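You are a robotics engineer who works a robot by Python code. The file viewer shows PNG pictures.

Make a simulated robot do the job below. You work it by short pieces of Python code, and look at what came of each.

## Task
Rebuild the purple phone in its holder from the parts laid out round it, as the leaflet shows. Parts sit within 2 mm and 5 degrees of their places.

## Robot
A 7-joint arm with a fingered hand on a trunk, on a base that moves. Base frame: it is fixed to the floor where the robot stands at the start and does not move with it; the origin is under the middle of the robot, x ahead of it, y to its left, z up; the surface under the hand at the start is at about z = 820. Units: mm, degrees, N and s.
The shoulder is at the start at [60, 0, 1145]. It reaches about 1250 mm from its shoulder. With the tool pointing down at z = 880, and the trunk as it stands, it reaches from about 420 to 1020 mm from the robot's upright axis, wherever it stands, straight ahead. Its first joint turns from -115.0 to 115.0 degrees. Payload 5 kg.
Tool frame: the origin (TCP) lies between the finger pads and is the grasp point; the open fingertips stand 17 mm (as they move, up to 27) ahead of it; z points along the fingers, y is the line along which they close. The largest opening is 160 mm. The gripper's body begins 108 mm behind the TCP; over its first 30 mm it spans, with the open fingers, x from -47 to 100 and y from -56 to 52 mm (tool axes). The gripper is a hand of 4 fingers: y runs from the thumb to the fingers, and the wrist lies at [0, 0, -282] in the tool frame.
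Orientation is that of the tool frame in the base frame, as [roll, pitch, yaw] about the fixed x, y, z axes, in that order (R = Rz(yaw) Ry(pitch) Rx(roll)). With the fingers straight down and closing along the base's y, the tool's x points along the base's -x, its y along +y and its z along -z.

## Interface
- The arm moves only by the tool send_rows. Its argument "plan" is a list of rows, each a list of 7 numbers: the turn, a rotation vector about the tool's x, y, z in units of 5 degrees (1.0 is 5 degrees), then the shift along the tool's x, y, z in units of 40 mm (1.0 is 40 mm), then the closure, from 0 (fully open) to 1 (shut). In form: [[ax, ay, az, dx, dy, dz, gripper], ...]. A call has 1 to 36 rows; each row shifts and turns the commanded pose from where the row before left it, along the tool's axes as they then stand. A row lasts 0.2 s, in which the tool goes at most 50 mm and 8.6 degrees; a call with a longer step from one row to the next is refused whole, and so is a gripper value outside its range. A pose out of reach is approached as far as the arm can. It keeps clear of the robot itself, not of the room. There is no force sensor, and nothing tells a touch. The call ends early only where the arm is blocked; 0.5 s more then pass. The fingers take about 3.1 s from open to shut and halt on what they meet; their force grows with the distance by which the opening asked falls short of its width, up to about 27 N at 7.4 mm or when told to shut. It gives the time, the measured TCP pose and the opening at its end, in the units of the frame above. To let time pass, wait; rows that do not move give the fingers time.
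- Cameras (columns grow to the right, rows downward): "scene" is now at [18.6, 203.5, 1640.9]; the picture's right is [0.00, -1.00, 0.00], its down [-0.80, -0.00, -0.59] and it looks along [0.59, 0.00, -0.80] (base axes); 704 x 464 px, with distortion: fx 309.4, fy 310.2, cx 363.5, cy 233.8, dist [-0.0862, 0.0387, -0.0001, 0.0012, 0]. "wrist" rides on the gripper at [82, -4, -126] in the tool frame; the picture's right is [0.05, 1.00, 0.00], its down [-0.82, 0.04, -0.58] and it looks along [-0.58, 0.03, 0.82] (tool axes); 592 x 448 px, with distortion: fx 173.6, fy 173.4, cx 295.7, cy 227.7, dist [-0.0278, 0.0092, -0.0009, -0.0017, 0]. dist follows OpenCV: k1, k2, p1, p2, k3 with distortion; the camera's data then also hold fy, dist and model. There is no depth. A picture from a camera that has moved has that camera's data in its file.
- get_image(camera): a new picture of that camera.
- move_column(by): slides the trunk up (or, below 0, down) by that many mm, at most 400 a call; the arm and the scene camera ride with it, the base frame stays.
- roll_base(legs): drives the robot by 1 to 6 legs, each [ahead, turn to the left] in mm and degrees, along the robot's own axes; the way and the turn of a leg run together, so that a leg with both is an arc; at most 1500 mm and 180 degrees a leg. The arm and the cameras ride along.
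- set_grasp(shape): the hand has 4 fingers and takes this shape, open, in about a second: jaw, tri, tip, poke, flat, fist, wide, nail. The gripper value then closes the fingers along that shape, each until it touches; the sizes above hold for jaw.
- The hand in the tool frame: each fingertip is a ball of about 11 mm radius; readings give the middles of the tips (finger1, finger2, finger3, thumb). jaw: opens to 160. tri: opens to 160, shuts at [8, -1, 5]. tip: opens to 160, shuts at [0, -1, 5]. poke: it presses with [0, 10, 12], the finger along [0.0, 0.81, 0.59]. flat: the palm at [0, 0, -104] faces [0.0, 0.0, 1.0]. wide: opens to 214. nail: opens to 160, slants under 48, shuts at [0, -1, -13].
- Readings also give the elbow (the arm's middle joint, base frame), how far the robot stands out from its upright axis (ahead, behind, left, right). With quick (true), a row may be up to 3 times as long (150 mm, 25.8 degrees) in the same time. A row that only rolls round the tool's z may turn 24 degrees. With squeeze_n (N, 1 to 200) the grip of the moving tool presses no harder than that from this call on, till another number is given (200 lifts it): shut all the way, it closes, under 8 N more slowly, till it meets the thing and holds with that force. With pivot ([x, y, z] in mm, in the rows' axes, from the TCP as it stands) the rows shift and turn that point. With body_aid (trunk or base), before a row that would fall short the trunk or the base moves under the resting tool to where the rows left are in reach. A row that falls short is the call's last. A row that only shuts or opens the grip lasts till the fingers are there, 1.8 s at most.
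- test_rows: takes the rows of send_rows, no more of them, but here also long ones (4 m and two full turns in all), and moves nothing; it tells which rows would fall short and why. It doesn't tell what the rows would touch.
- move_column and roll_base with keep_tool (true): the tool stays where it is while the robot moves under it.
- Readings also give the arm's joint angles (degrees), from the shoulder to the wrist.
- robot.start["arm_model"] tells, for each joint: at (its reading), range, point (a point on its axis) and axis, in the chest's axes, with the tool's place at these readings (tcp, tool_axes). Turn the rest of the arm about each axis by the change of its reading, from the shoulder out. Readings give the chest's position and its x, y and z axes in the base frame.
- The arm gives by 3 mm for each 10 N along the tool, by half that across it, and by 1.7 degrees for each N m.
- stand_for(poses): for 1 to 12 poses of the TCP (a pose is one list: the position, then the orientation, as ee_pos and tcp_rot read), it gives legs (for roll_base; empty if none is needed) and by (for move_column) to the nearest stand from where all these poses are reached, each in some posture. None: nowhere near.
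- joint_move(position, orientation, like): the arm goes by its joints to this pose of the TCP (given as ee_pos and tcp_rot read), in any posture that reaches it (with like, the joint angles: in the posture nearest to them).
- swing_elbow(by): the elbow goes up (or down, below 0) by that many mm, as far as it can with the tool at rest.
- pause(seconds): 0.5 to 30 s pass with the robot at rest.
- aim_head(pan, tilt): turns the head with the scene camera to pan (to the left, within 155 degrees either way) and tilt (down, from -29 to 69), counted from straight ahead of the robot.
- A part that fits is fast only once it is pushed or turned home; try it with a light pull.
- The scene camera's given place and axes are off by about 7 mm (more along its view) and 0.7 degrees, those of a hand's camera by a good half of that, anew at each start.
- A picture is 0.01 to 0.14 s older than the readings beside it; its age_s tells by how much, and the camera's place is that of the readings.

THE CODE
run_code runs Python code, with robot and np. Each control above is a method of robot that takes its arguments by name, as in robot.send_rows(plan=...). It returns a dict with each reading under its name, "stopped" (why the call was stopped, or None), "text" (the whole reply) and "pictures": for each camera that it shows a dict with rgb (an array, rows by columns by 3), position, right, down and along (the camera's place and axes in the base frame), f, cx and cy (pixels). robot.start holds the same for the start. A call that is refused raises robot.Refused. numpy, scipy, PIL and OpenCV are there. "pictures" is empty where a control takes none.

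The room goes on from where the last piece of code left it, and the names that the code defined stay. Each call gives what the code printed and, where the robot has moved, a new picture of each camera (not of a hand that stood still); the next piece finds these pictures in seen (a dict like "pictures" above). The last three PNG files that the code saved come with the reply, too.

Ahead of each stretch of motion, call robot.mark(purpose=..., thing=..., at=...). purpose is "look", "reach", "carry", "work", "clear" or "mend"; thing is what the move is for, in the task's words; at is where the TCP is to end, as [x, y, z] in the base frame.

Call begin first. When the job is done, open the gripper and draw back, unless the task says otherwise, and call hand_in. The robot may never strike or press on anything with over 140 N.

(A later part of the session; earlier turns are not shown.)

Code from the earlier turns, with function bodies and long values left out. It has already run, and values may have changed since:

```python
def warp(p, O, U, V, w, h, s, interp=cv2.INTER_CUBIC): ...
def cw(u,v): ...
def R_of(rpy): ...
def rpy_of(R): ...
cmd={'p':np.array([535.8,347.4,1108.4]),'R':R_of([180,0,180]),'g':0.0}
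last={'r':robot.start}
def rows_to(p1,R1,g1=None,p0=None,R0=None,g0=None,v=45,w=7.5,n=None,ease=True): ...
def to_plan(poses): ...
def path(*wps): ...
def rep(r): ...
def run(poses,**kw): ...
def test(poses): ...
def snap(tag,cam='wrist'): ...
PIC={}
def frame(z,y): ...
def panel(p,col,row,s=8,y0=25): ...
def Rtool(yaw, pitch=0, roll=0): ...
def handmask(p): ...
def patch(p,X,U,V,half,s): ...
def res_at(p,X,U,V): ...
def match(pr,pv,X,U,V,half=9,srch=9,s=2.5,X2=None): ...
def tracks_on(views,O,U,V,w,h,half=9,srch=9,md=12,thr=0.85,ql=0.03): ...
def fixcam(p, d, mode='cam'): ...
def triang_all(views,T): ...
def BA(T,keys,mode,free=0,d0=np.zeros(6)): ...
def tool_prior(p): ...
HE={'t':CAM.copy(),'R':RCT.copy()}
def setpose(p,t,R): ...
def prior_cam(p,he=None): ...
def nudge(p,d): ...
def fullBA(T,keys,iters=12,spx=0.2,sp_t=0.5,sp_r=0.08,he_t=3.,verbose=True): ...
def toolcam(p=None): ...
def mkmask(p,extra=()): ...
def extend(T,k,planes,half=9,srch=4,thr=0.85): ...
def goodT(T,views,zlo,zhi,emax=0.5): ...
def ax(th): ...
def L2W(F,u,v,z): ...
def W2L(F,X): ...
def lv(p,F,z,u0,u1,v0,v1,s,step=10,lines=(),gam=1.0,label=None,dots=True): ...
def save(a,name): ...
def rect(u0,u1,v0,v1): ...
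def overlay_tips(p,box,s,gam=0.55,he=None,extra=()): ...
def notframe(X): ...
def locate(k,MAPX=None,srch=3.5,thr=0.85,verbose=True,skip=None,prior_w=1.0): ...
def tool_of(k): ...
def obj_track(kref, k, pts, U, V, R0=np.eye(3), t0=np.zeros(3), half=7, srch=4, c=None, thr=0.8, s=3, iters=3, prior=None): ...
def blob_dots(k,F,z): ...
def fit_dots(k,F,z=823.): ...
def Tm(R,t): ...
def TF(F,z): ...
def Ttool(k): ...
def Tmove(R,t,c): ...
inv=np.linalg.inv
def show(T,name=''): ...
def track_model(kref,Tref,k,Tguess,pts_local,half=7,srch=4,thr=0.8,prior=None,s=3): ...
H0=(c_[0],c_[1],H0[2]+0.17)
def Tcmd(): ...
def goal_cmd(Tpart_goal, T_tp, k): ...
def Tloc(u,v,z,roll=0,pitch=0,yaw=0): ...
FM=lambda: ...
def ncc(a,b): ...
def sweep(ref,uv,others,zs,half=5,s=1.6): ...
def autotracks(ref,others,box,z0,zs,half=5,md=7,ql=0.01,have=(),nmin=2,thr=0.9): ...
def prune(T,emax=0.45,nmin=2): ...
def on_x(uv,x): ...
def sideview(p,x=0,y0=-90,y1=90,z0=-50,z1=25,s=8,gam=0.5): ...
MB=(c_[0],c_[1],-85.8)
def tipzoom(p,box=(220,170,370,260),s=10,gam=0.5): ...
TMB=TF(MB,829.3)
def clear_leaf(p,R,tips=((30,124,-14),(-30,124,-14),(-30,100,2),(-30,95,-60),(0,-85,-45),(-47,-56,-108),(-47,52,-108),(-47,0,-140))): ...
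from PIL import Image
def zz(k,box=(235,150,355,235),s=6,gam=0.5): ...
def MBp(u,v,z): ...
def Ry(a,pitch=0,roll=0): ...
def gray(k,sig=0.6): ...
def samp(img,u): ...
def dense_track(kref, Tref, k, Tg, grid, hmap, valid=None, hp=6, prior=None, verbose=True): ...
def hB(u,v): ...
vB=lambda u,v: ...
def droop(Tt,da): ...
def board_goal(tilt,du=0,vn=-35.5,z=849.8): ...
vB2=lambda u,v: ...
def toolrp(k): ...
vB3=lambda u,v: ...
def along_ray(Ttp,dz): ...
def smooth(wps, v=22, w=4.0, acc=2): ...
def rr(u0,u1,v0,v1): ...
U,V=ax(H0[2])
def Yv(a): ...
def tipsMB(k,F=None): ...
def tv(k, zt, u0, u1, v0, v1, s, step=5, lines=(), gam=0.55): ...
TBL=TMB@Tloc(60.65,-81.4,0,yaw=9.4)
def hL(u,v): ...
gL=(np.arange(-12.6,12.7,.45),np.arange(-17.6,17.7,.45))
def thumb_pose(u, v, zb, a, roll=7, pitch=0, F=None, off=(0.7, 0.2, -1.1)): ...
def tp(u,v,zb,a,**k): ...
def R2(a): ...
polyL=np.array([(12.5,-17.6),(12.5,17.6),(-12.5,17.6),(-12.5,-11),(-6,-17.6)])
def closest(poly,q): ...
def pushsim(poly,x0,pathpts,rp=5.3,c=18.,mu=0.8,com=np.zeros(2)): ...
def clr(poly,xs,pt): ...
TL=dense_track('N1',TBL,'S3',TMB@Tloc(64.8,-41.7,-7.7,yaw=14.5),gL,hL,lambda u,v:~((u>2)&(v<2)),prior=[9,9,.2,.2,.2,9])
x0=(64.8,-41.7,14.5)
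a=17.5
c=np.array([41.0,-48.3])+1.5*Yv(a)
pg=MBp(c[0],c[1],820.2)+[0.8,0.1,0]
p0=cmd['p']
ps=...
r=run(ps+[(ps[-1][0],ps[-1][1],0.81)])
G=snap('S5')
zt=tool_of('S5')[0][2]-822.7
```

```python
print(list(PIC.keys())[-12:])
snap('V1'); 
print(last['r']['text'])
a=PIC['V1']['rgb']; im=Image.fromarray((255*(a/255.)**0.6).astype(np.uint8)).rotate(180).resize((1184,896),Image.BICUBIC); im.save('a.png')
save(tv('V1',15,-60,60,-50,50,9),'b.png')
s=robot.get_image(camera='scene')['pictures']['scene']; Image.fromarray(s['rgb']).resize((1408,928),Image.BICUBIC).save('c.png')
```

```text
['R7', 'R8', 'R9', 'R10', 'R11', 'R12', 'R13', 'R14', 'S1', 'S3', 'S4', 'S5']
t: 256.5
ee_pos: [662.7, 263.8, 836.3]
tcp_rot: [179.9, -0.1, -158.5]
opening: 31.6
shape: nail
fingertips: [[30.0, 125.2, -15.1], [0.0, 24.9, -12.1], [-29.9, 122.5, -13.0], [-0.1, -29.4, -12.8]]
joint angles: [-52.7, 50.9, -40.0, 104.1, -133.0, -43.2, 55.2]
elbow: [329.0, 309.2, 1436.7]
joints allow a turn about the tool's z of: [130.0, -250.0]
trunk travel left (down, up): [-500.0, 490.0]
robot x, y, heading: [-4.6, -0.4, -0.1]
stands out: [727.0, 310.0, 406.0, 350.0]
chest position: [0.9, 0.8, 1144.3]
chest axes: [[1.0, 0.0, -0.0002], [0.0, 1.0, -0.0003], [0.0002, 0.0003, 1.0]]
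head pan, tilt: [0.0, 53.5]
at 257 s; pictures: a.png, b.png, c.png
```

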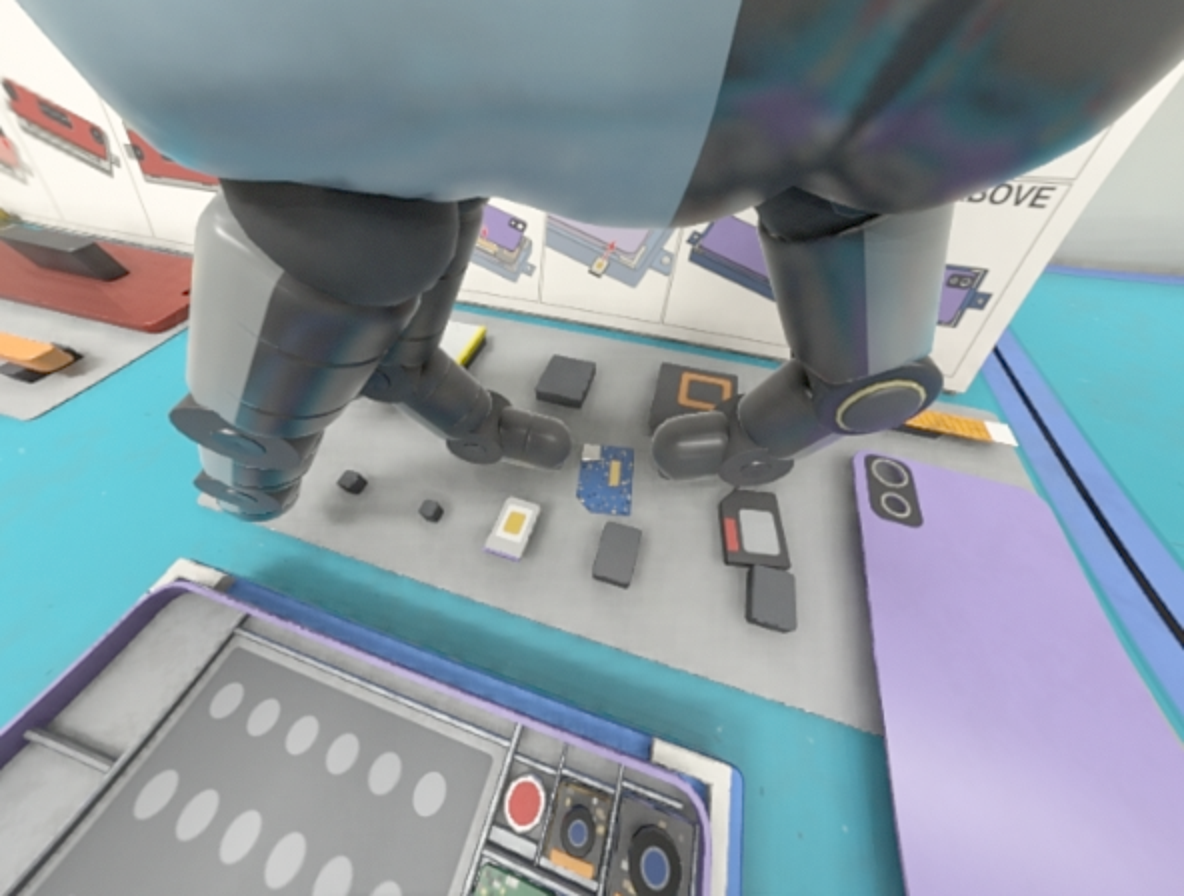

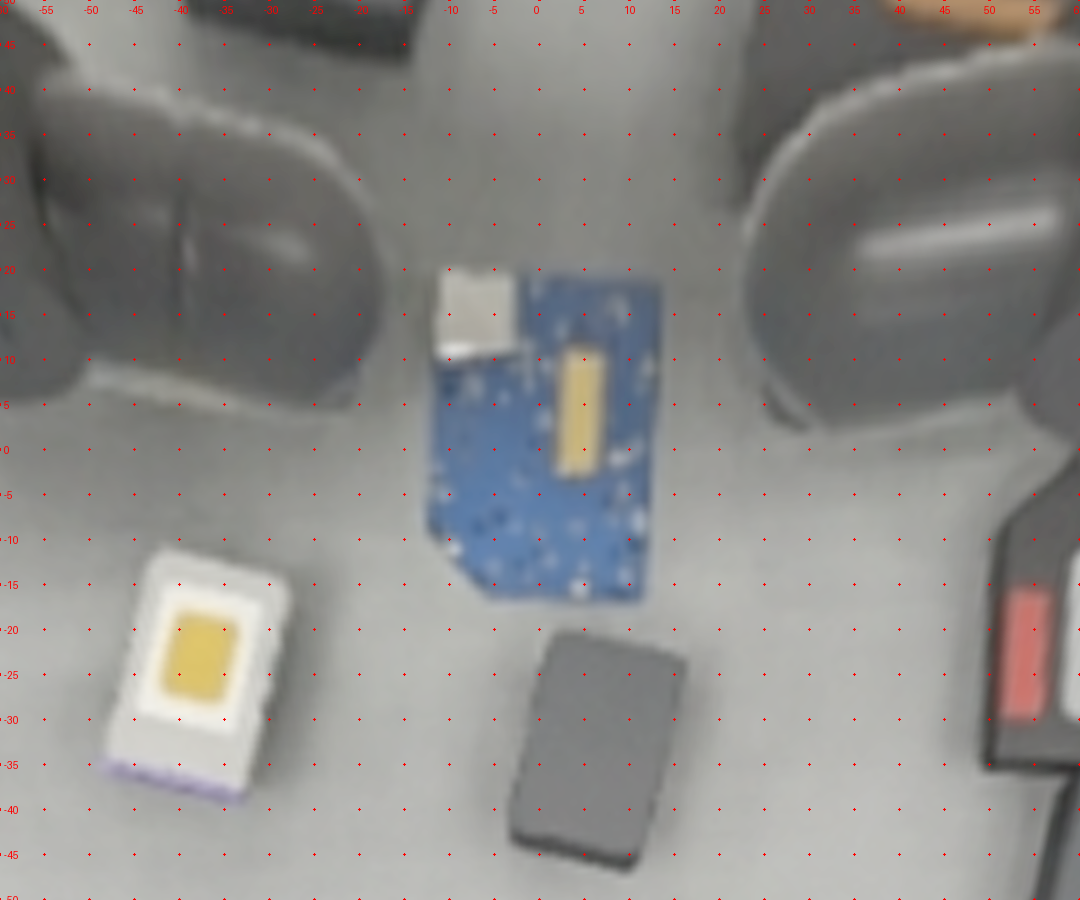

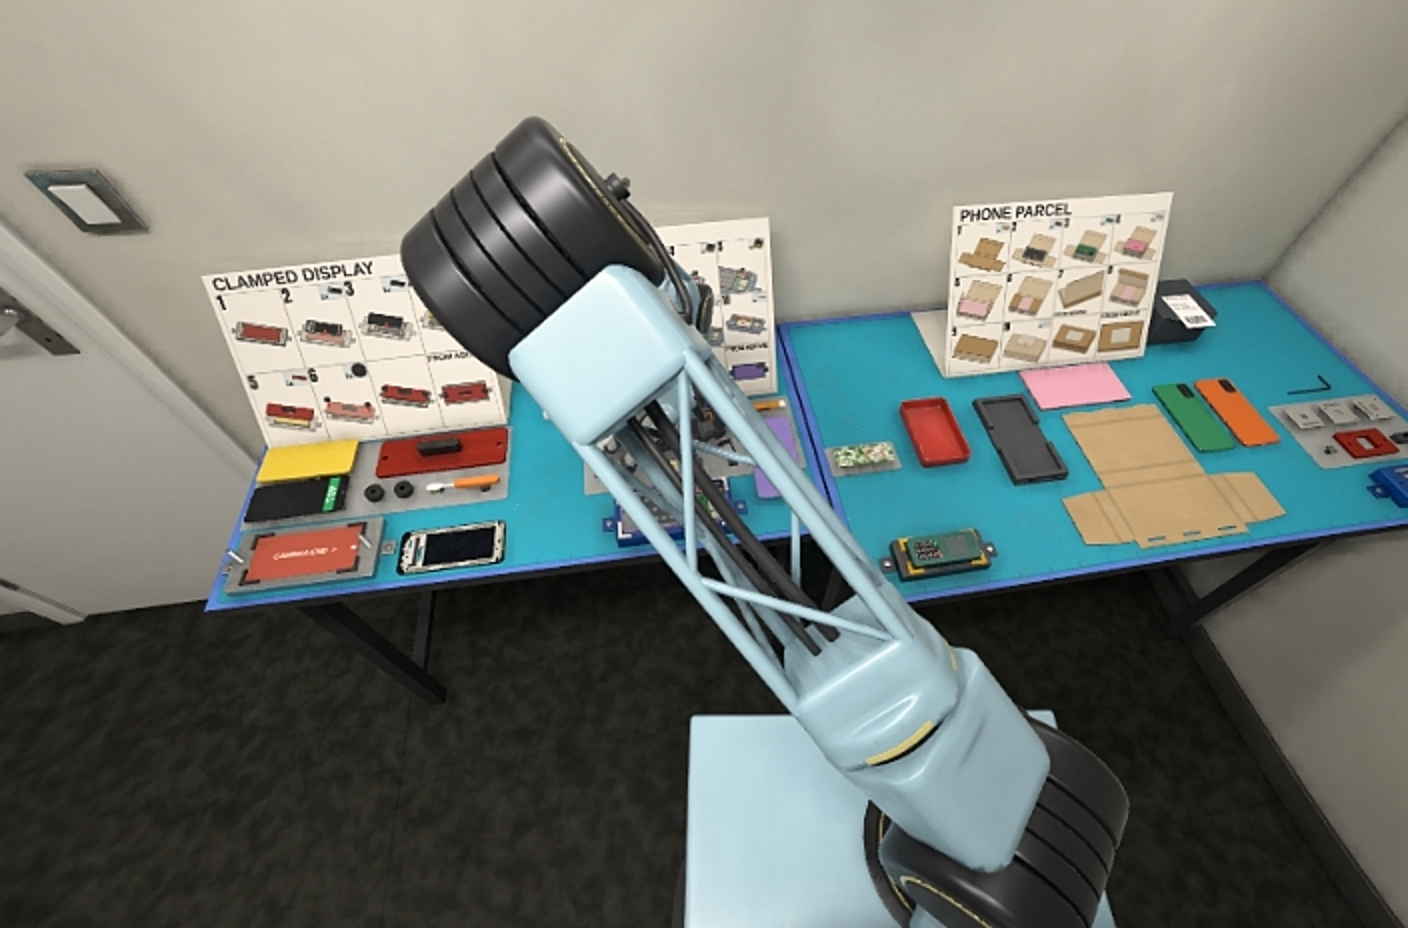

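```python
R=cmd['R']; pg2=pg+R[:,1]*1.8+R[:,0]*(-0.3)
robot.mark(purpose='reach',thing='blue charging board',at=[float(x) for x in pg2])
run(path(dict(p=pg2+[0,0,5],v=10),dict(p=pg2,v=3),dict(n=1)))
snap('V2'); mkmask(PIC['V2']); locate('V2'); toolrp('V2')
print(tipsMB('V2'))
save(tv('V2',0,-40,40,-30,30,12),'b.png')
a=PIC['V2']['rgb']; im=Image.fromarray((255*(a/255.)**0.6).astype(np.uint8)).rotate(180).resize((1184,896),Image.BICUBIC); im.save('a.png')
```

```text
t 257.9 pos [663.6, 264.0, 820.2] rot [179.8, 0.0, -158.5] err [-1.2 -1.2  0. ] [ 0.2  0.1 -0.2] open 30.9 stopped None
V2 n 27 med 0.63 corr [0.06 0.15 0.27 0.85 0.03 0.59] sd [0.14 0.16 0.06] tcp [663.66 264.72 821.16] vs cmd [-1.15 -0.51  0.96] [0.22 0.23 0.08]
V2 true tcp [663.66 264.72 821.16] y-axis slope 0.29 x-axis slope 0.13
[array([ -72.1, -115.7,  836.9]), array([ 13.2, -56.8, 832. ]), array([-86.9, -58.3, 835.5]), array([ 65.1, -41.2, 835. ])]
at 258 s; pictures: scene, wrist, b.png, a.png
```

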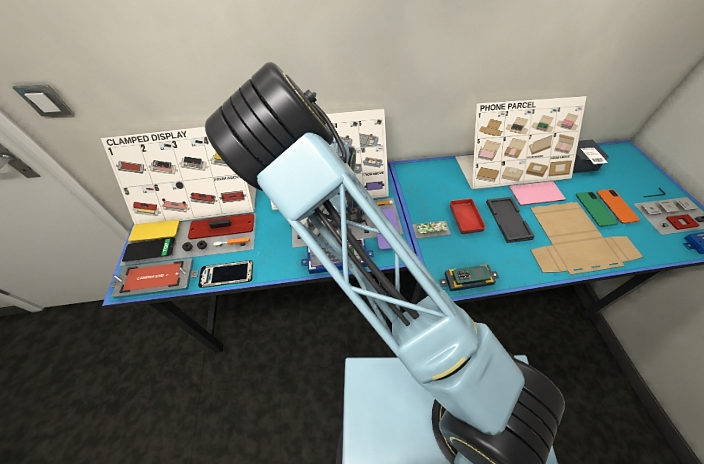

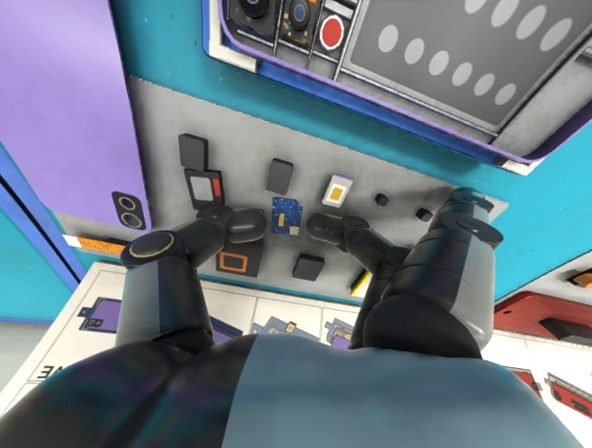

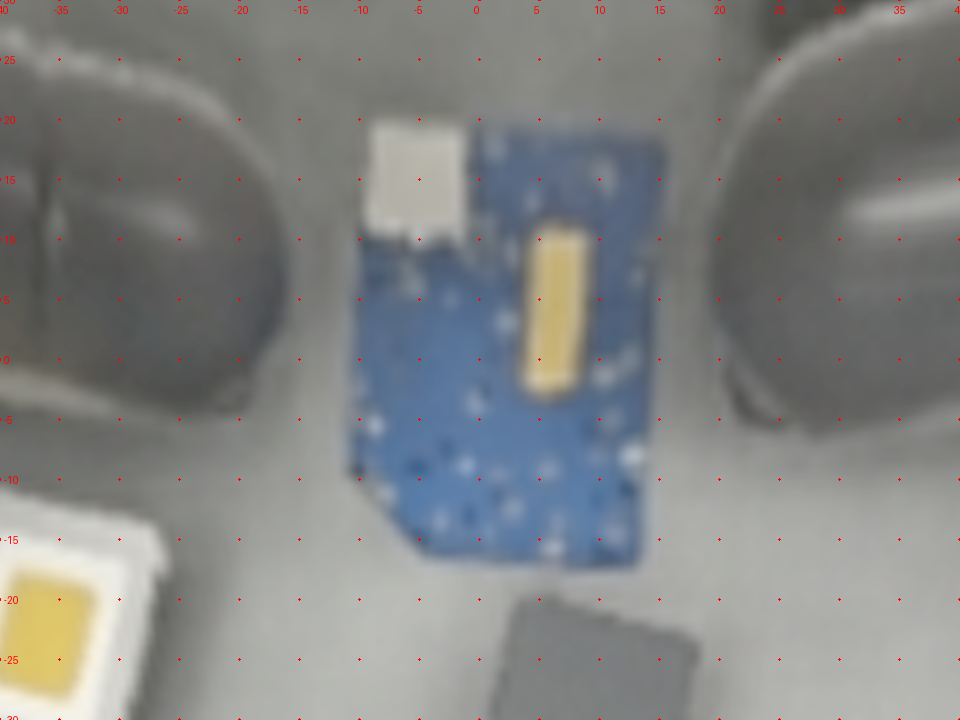

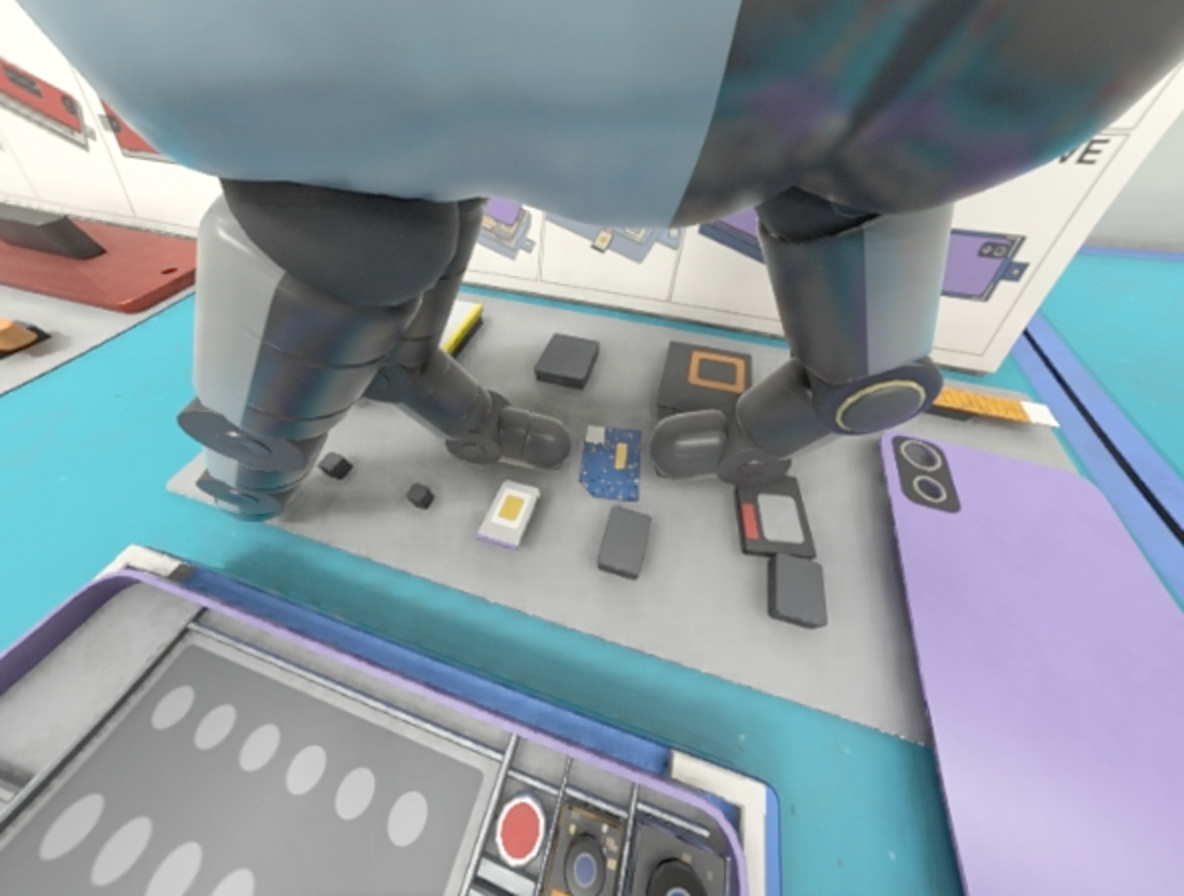

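```python
print(PIC['V2']['fingertips'], last['r']['fingertips'])
r=run([(cmd['p'],cmd['R'],1.0)],squeeze_n=4)
print(r['fingertips'])
snap('V3'); mkmask(PIC['V3']); locate('V3'); toolrp('V3')
print(PIC['V3']['fingertips'])
save(tv('V3',0,-40,40,-30,30,12),'b.png')
save(np.hstack([zz('V2'),zz('V3')]),'a.png')
```

```text
[[30.0, 125.2, -15.1], [-0.4, 26.1, -10.7], [-29.3, 122.0, -13.8], [0.4, -28.1, -14.0]] [[30.0, 125.2, -15.1], [-0.4, 26.1, -10.7], [-29.3, 122.0, -13.8], [0.4, -28.1, -14.0]]
t 259.4 pos [664.6, 264.8, 820.9] rot [179.6, 0.0, -158.5] err [-0.2 -0.4  0.7] [ 0.4  0.1 -0.2] open 15.2 stopped None
[[30.5, 116.7, -7.4], [0.5, 17.0, -10.8], [-30.3, 118.3, -9.0], [-0.1, -22.7, -13.8]]
V3 n 29 med 0.9 corr [-0.05  0.04  0.13 -0.48  0.31  0.42] sd [0.11 0.13 0.06] tcp [663.59 265.32 821.96] vs cmd [-1.22  0.09  1.76] [ 0.37  0.22 -0.04]
V3 true tcp [663.59 265.32 821.96] y-axis slope 0.43 x-axis slope 0.07
[[30.5, 116.7, -7.4], [0.5, 17.0, -10.8], [-30.3, 118.3, -9.0], [-0.1, -22.7, -13.8]]
at 259 s; pictures: scene, wrist, b.png, a.png
```

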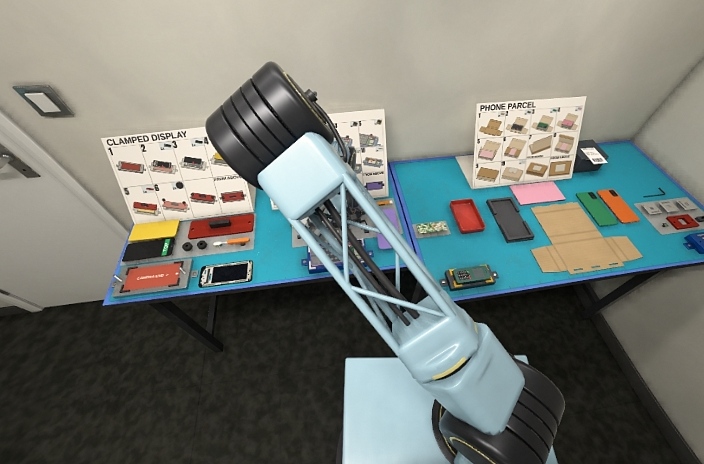

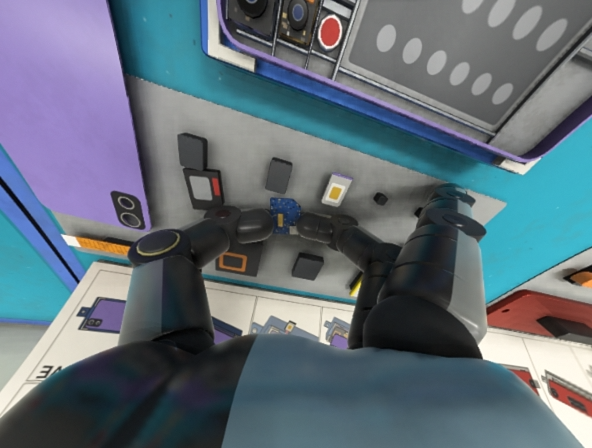

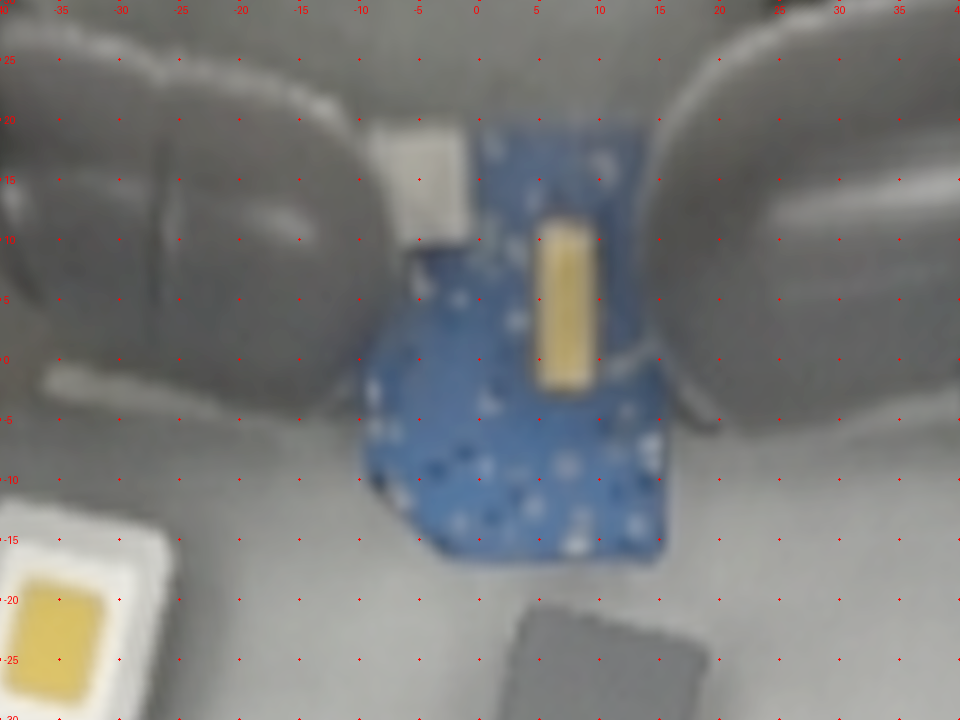

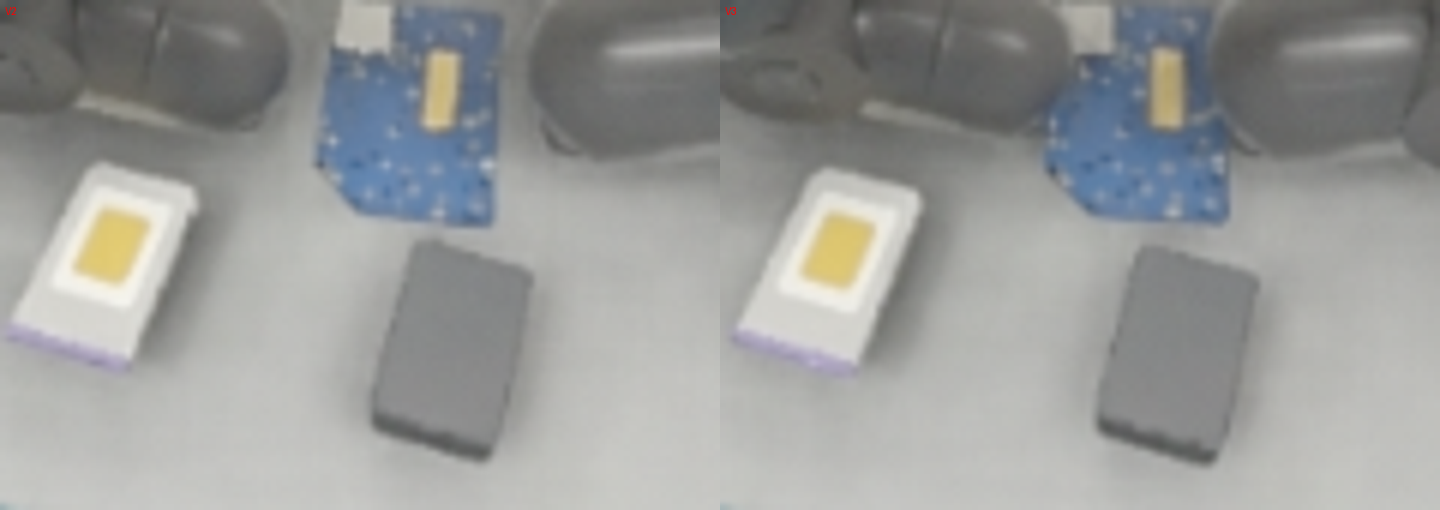

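```python
robot.mark(purpose='carry',thing='blue charging board',at=[float(x) for x in L2W(H0,-67.15,-17.7,860)])
p0=cmd['p'].copy()
r=run(path(dict(n=2),dict(p=p0+[0,0,4],v=2),dict(p=p0+[0,0,16],v=6),dict(p=p0+[0,0,20],v=4)),squeeze_n=2)
snap('V4'); mkmask(PIC['V4']); locate('V4'); toolrp('V4')
print(PIC['V4']['fingertips'])
save(tv('V4',0,-40,40,-30,30,12),'b.png')
save(np.hstack([zz('V3'),zz('V4')]),'a.png')
```

```text
t 261.3 pos [663.3, 264.3, 841.1] rot [179.8, 0.0, -158.4] err [-1.5 -0.9  0.9] [ 0.2  0.1 -0.1] open 15.2 stopped None
V4 n 43 med 0.34 corr [ 0.02  0.12  0.05  0.95 -0.07  0.35] sd [0.12 0.14 0.12] tcp [663.88 265.02 841.45] vs cmd [-0.93 -0.21  1.25] [ 0.18  0.22 -0.1 ]
V4 true tcp [663.88 265.02 841.45] y-axis slope 0.25 x-axis slope 0.14
[[29.9, 114.3, -8.2], [0.5, 17.0, -10.8], [-30.3, 115.9, -6.9], [-0.1, -22.7, -13.8]]
at 261 s; pictures: scene, wrist, b.png, a.png
```

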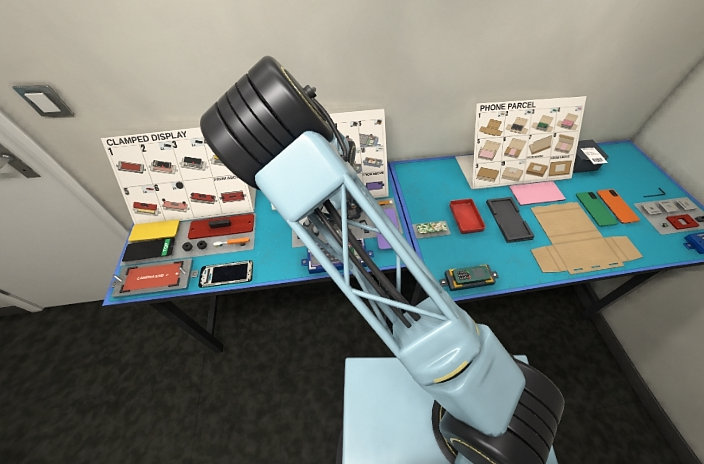

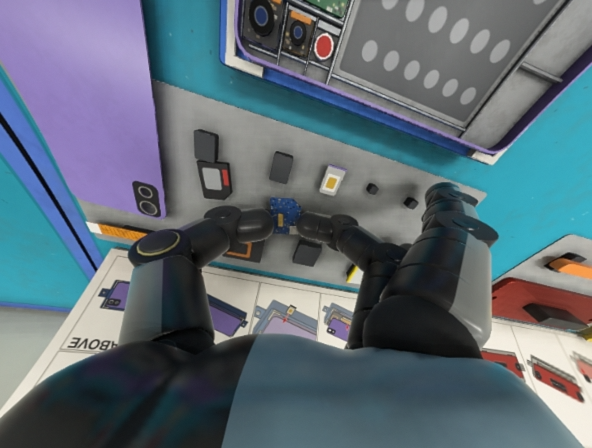

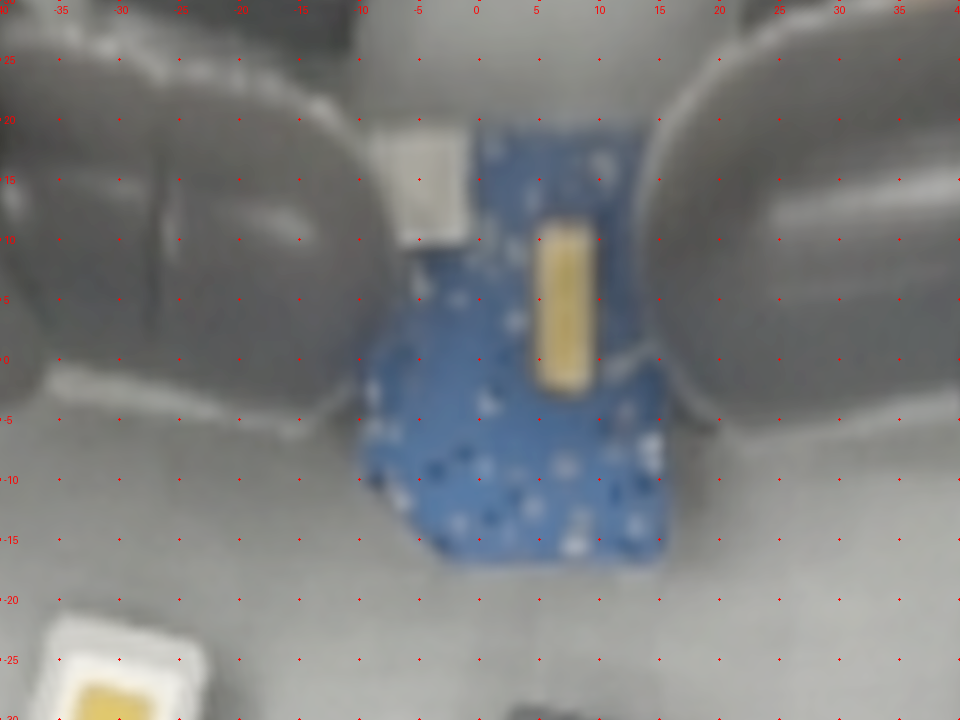

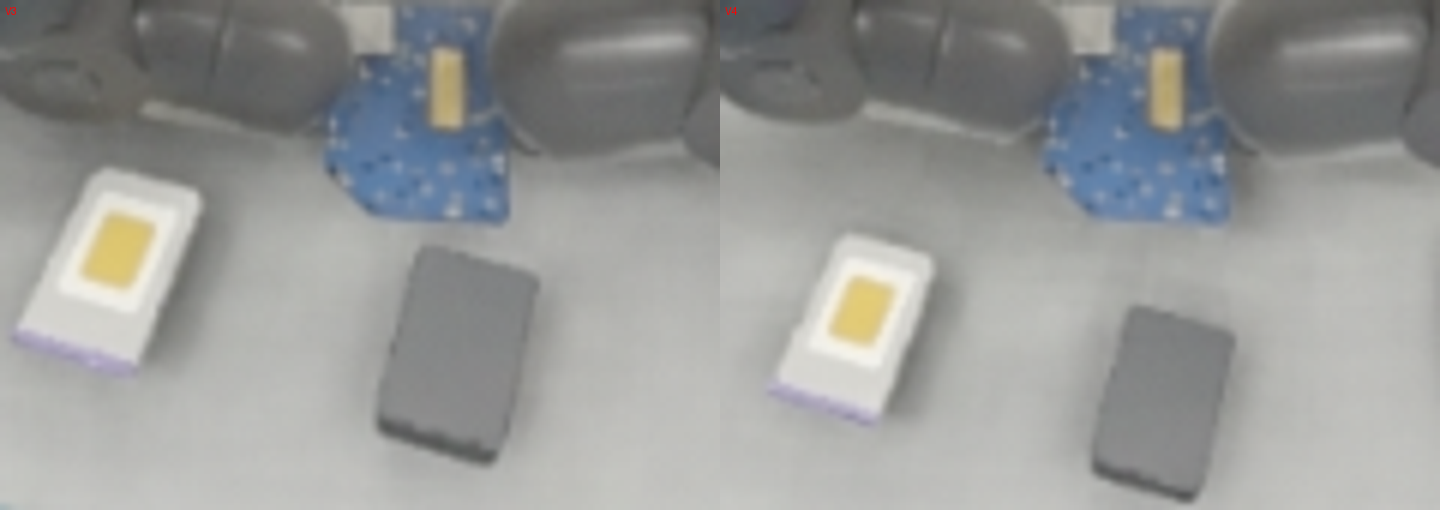

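```python
Rh=Rtool(8.0)
off=np.array([0.9,0.2,-1.2])
pt=L2W(H0,-70.15,-18.7,861)+off
p0=cmd['p'].copy()
wps=[(p0+[-6,3,24],Ry(16.5),1.0),((p0+pt)/2*[1,1,0]+[0,0,878],Ry(10),1.0),(pt+[6,-3,12],Rh,1.0),(pt,Rh,1.0)]
r=run(smooth(wps,v=16,w=2.5,acc=3),squeeze_n=2)
snap('V5'); mkmask(PIC['V5'],extra=[[(-22,-18,0),(20,-18,0),(20,12,0),(-22,12,0)]]); locate('V5'); toolrp('V5')
print(PIC['V5']['fingertips'], W2L(H0,tool_of('V5')[0]))
save(tv('V5',0,-40,40,-30,30,12),'b.png')
save(np.hstack([lv('V5',H0,853.9,-100,-40,-55,25,10,5,lines=[rr(-80.3,-54,-36.3,0.9)],gam=0.6),lv('V5',H0,tool_of('V5')[0][2]-0,-100,-40,-55,25,10,5,lines=[rr(-80.3,-54,-36.3,0.9)],gam=0.6)]),'a.png')
```

```text
t 265.0 pos [506.0, 345.9, 859.5] rot [180.0, -0.4, -171.9] err [-0.1  0.8 -0.3] [-0.1  0.4  0.1] open 15.2 stopped None
V5 n 36 med 0.41 corr [-0.02  0.04  0.09  0.22  0.39  0.71] sd [0.23 0.15 0.21] tcp [505.92 346.29 860.8 ] vs cmd [-0.21  1.23  1.  ] [-0.05  0.46  0.24]
V5 true tcp [505.92 346.29 860.8 ] y-axis slope 0.01 x-axis slope 0.46
[[29.9, 114.3, -8.2], [0.5, 17.0, -10.8], [-30.3, 115.9, -6.9], [-0.1, -22.7, -13.8]] [-71.46531865 -17.80687565 860.80492317]
at 265 s; pictures: scene, wrist, b.png, a.png
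```

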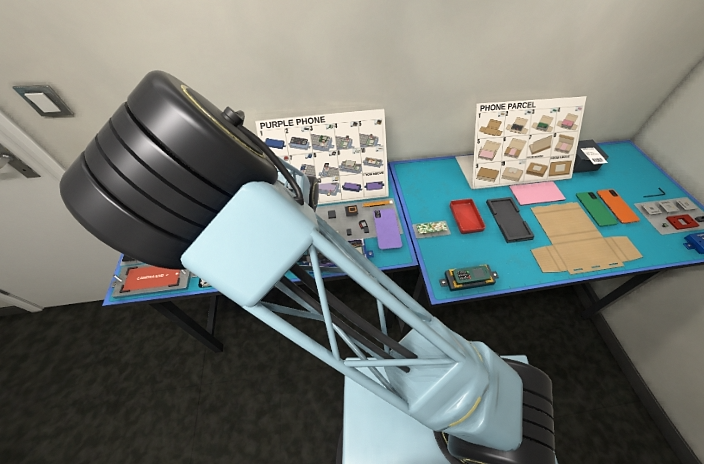

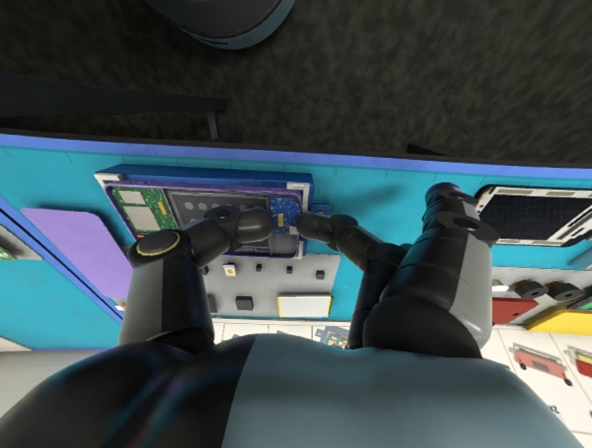

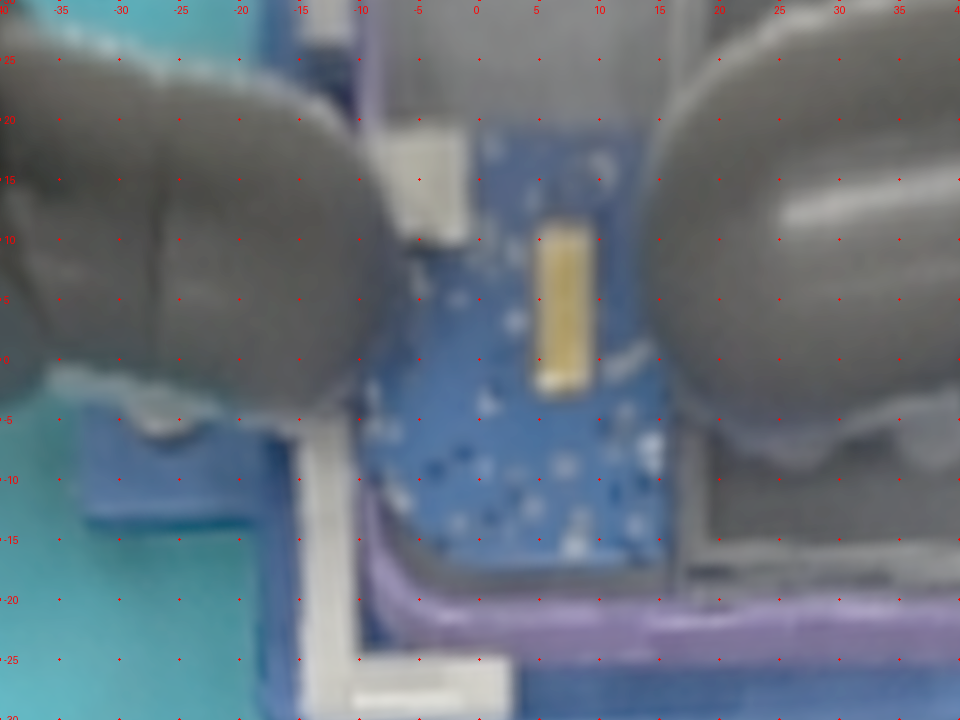

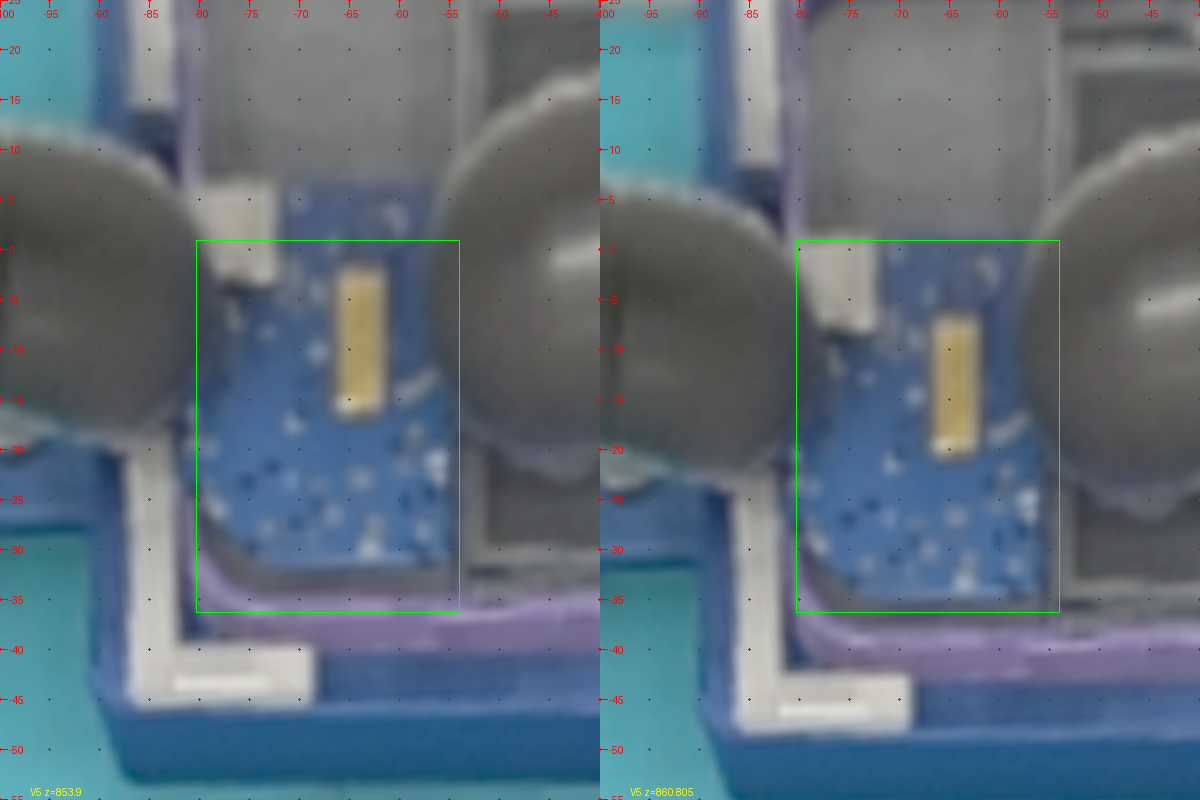

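```python
p1=cmd['p']+U*1.3+V*(-0.3); p1[2]=854.2
r=run(path(dict(p=p1,v=2.5),dict(n=1)),squeeze_n=2)
snap('V6'); mkmask(PIC['V6'],extra=[[(-22,-18,0),(20,-18,0),(20,12,0),(-22,12,0)]]); locate('V6'); toolrp('V6')
print(PIC['V6']['fingertips'], W2L(H0,tool_of('V6')[0]))
save(tv('V6',0,-30,30,-30,60,12),'b.png')
save(np.hstack([lv(k,H0,853.9,-100,-40,-50,50,9,5,lines=[rr(-80.3,-54,-36.3,0.9),rr(-80.3,-54,2.3,36.3)],gam=0.6) for k in ('V6','I2')]),'a.png')
```

```text
t 266.0 pos [506.2, 345.3, 853.7] rot [180.0, 0.0, -171.8] err [ 0.2  1.6 -0.5] [0.  0.  0.2] open 15.2 stopped None
V6 n 36 med 0.38 corr [-0.06  0.1   0.    0.25 -0.87  0.48] sd [0.25 0.12 0.22] tcp [505.57 344.17 855.06] vs cmd [-0.46  0.44  0.86] [-0.05  0.05  0.21]
V6 true tcp [505.57 344.17 855.06] y-axis slope -0.04 x-axis slope 0.06
[[29.9, 114.3, -8.2], [0.5, 17.0, -10.8], [-30.3, 115.9, -6.9], [-0.1, -22.7, -13.8]] [-69.42005851 -18.46968548 855.05525325]
at 266 s; pictures: scene, wrist, b.png, a.png
```

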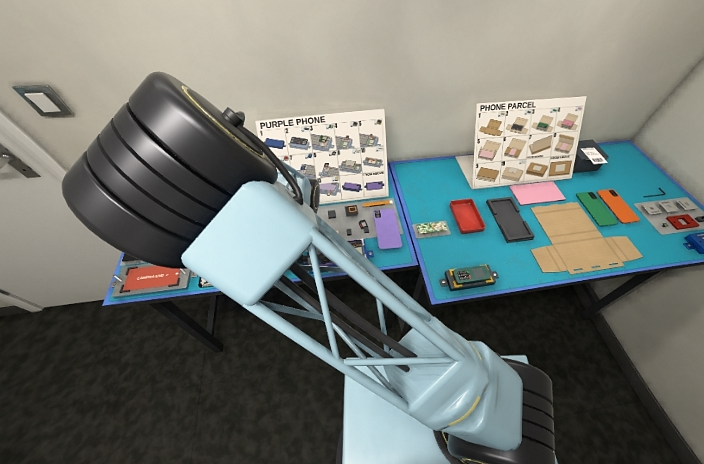

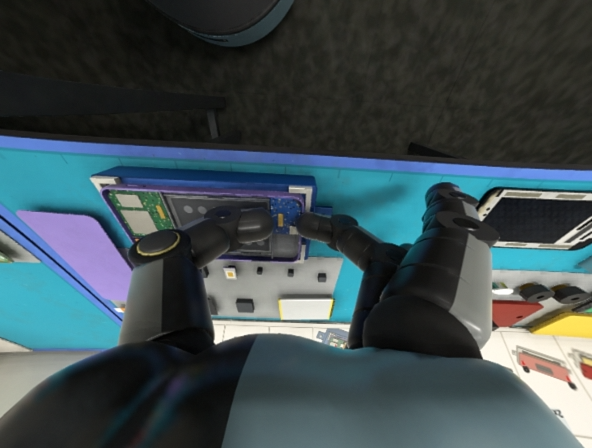

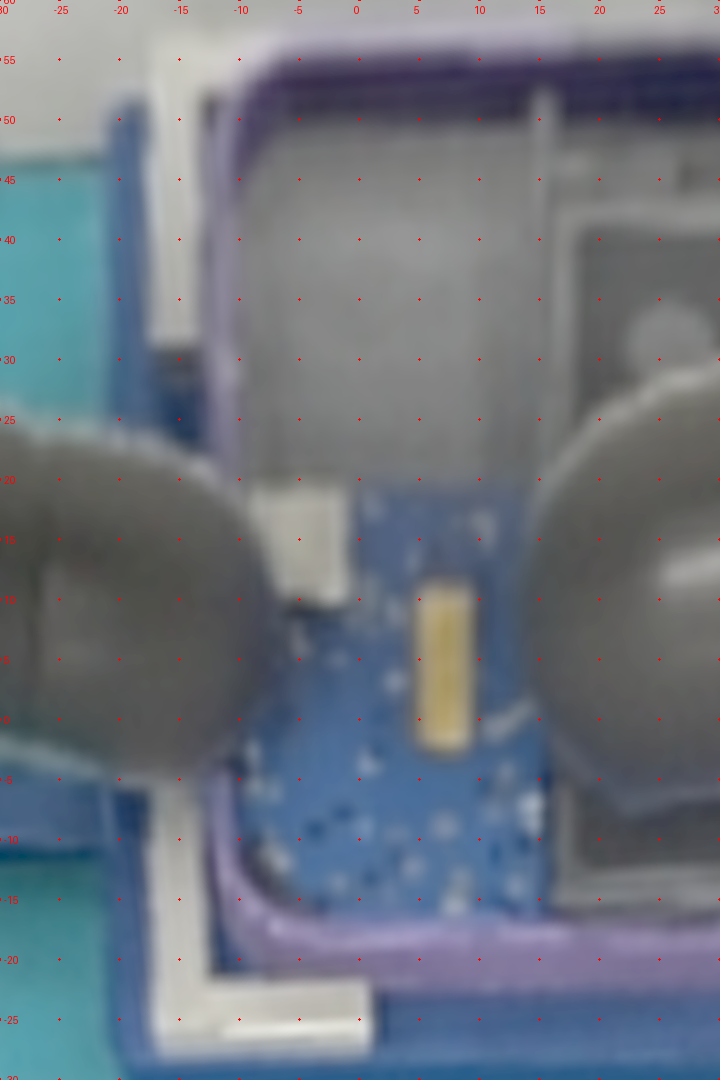

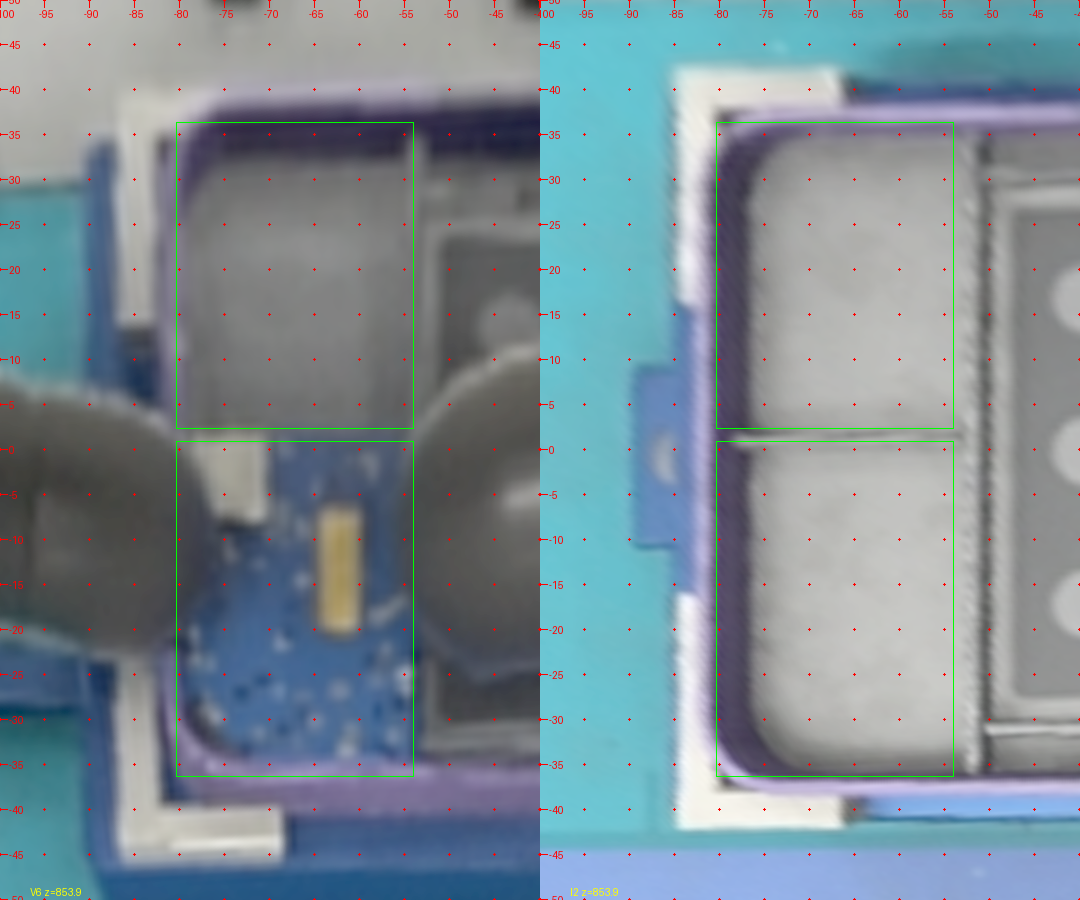

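```python
save(np.hstack([tv(k,0,-14,20,-26,2,14,step=2) for k in ('V4','V5','V6')]),'b.png')
def prof(k,u0,u1,v0,v1,s=4,zt=0):
    tc=setpose(PIC[k],HE['t'],HE['R'])
    return warp(tc,np.array([-v1,-u0,zt]),np.array([0,-1.,0]),np.array([1.,0,0]),u1-u0,v1-v0,s).astype(float)
for k in ('V4','V5','V6'):
    a=prof(k,-1,5,-23,-13,2).mean(1)
    print(k); print(np.round(np.c_[-13-(np.arange(len(a))+.5)/2,a],1).tolist())
```

```text
V4
[[-13.2, 42.8, 67.5, 107.6], [-13.8, 44.8, 69.6, 110.1], [-14.2, 47.1, 71.9, 113.2], [-14.8, 47.0, 72.4, 114.3], [-15.2, 46.9, 71.5, 112.6], [-15.8, 47.4, 70.2, 109.7], [-16.2, 51.8, 70.8, 104.7], [-16.8, 60.8, 75.7, 101.4], [-17.2, 79.9, 90.2, 106.2], [-17.8, 96.7, 103.1, 109.8], [-18.2, 101.2, 105.4, 105.8], [-18.8, 102.9, 105.7, 102.2], [-19.2, 103.9, 105.8, 101.3], [-19.8, 104.6, 105.9, 101.2], [-20.2, 105.1, 106.4, 101.8], [-20.8, 105.8, 107.0, 102.6], [-21.2, 107.1, 107.9, 103.8], [-21.8, 108.4, 109.1, 105.2], [-22.2, 110.2, 111.0, 107.0], [-22.8, 112.3, 113.1, 109.1]]
V5
[[-13.2, 40.2, 63.8, 103.2], [-13.8, 41.3, 65.0, 104.4], [-14.2, 42.5, 66.6, 107.2], [-14.8, 41.4, 66.7, 108.6], [-15.2, 41.6, 67.0, 110.7], [-15.8, 44.0, 69.2, 113.3], [-16.2, 48.9, 72.2, 113.8], [-16.8, 51.1, 70.8, 106.8], [-17.2, 44.8, 59.8, 87.8], [-17.8, 39.2, 48.8, 68.6], [-18.2, 39.8, 45.4, 58.9], [-18.8, 42.1, 43.6, 55.3], [-19.2, 44.2, 43.8, 58.4], [-19.8, 56.0, 52.7, 73.8], [-20.2, 71.7, 66.2, 94.6], [-20.8, 86.0, 79.1, 113.5], [-21.2, 93.8, 85.6, 124.1], [-21.8, 92.0, 82.7, 122.3], [-22.2, 83.4, 73.6, 112.4], [-22.8, 75.1, 65.5, 102.2]]
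V6
[[-13.2, 36.5, 59.2, 97.7], [-13.8, 37.8, 60.7, 99.1], [-14.2, 39.4, 62.6, 102.0], [-14.8, 39.8, 63.1, 103.1], [-15.2, 40.8, 62.9, 105.2], [-15.8, 43.6, 63.5, 108.0], [-16.2, 52.2, 67.3, 114.4], [-16.8, 64.8, 73.8, 122.6], [-17.2, 82.8, 84.2, 134.2], [-17.8, 98.8, 93.8, 142.9], [-18.2, 108.9, 100.0, 147.7], [-18.8, 103.1, 92.2, 136.9], [-19.2, 83.3, 72.7, 114.8], [-19.8, 70.8, 60.6, 99.7], [-20.2, 68.6, 59.4, 96.2], [-20.8, 68.1, 59.3, 93.2], [-21.2, 72.2, 64.8, 95.7], [-21.8, 82.4, 76.9, 104.7], [-22.2, 83.2, 81.2, 105.4], [-22.8, 73.4, 74.7, 97.0]]
at 266 s; pictures: b.png
```

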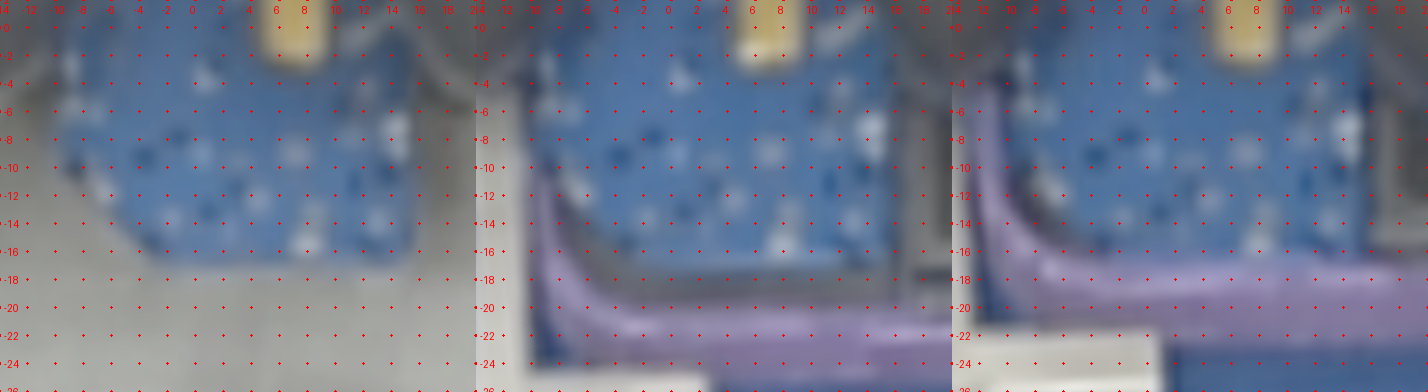

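```python
p1=cmd['p']+U*(-0.4)+V*(1.3); p1[2]=853.4
r=run(path(dict(p=p1,v=1.0),dict(n=1)),squeeze_n=2)
snap('V7'); mkmask(PIC['V7'],extra=[[(-22,-18,0),(20,-18,0),(20,12,0),(-22,12,0)]]); locate('V7'); toolrp('V7')
print(PIC['V7']['fingertips'], W2L(H0,tool_of('V7')[0]))
save(np.hstack([tv(k,0,-16,22,-26,36,14,step=2) for k in ('V6','V7')]),'b.png')
```

```text
t 266.7 pos [505.2, 344.4, 856.0] rot [180.0, 0.0, -171.8] err [-2.1  0.1  2.6] [0.  0.  0.2] open 15.2 stopped None
V7 n 37 med 0.47 corr [-0.04  0.1   0.04  0.33  0.68 -0.74] sd [0.26 0.13 0.22] tcp [506.52 344.57 855.09] vs cmd [-0.73  0.26  1.69] [-0.08  0.04  0.22]
V7 true tcp [506.52 344.57 855.09] y-axis slope -0.07 x-axis slope 0.05
[[29.9, 114.3, -8.2], [0.5, 17.0, -10.8], [-30.3, 115.9, -6.9], [-0.1, -22.7, -13.8]] [-69.67883033 -17.46905178 855.08729971]
at 267 s; pictures: scene, wrist, b.png
```

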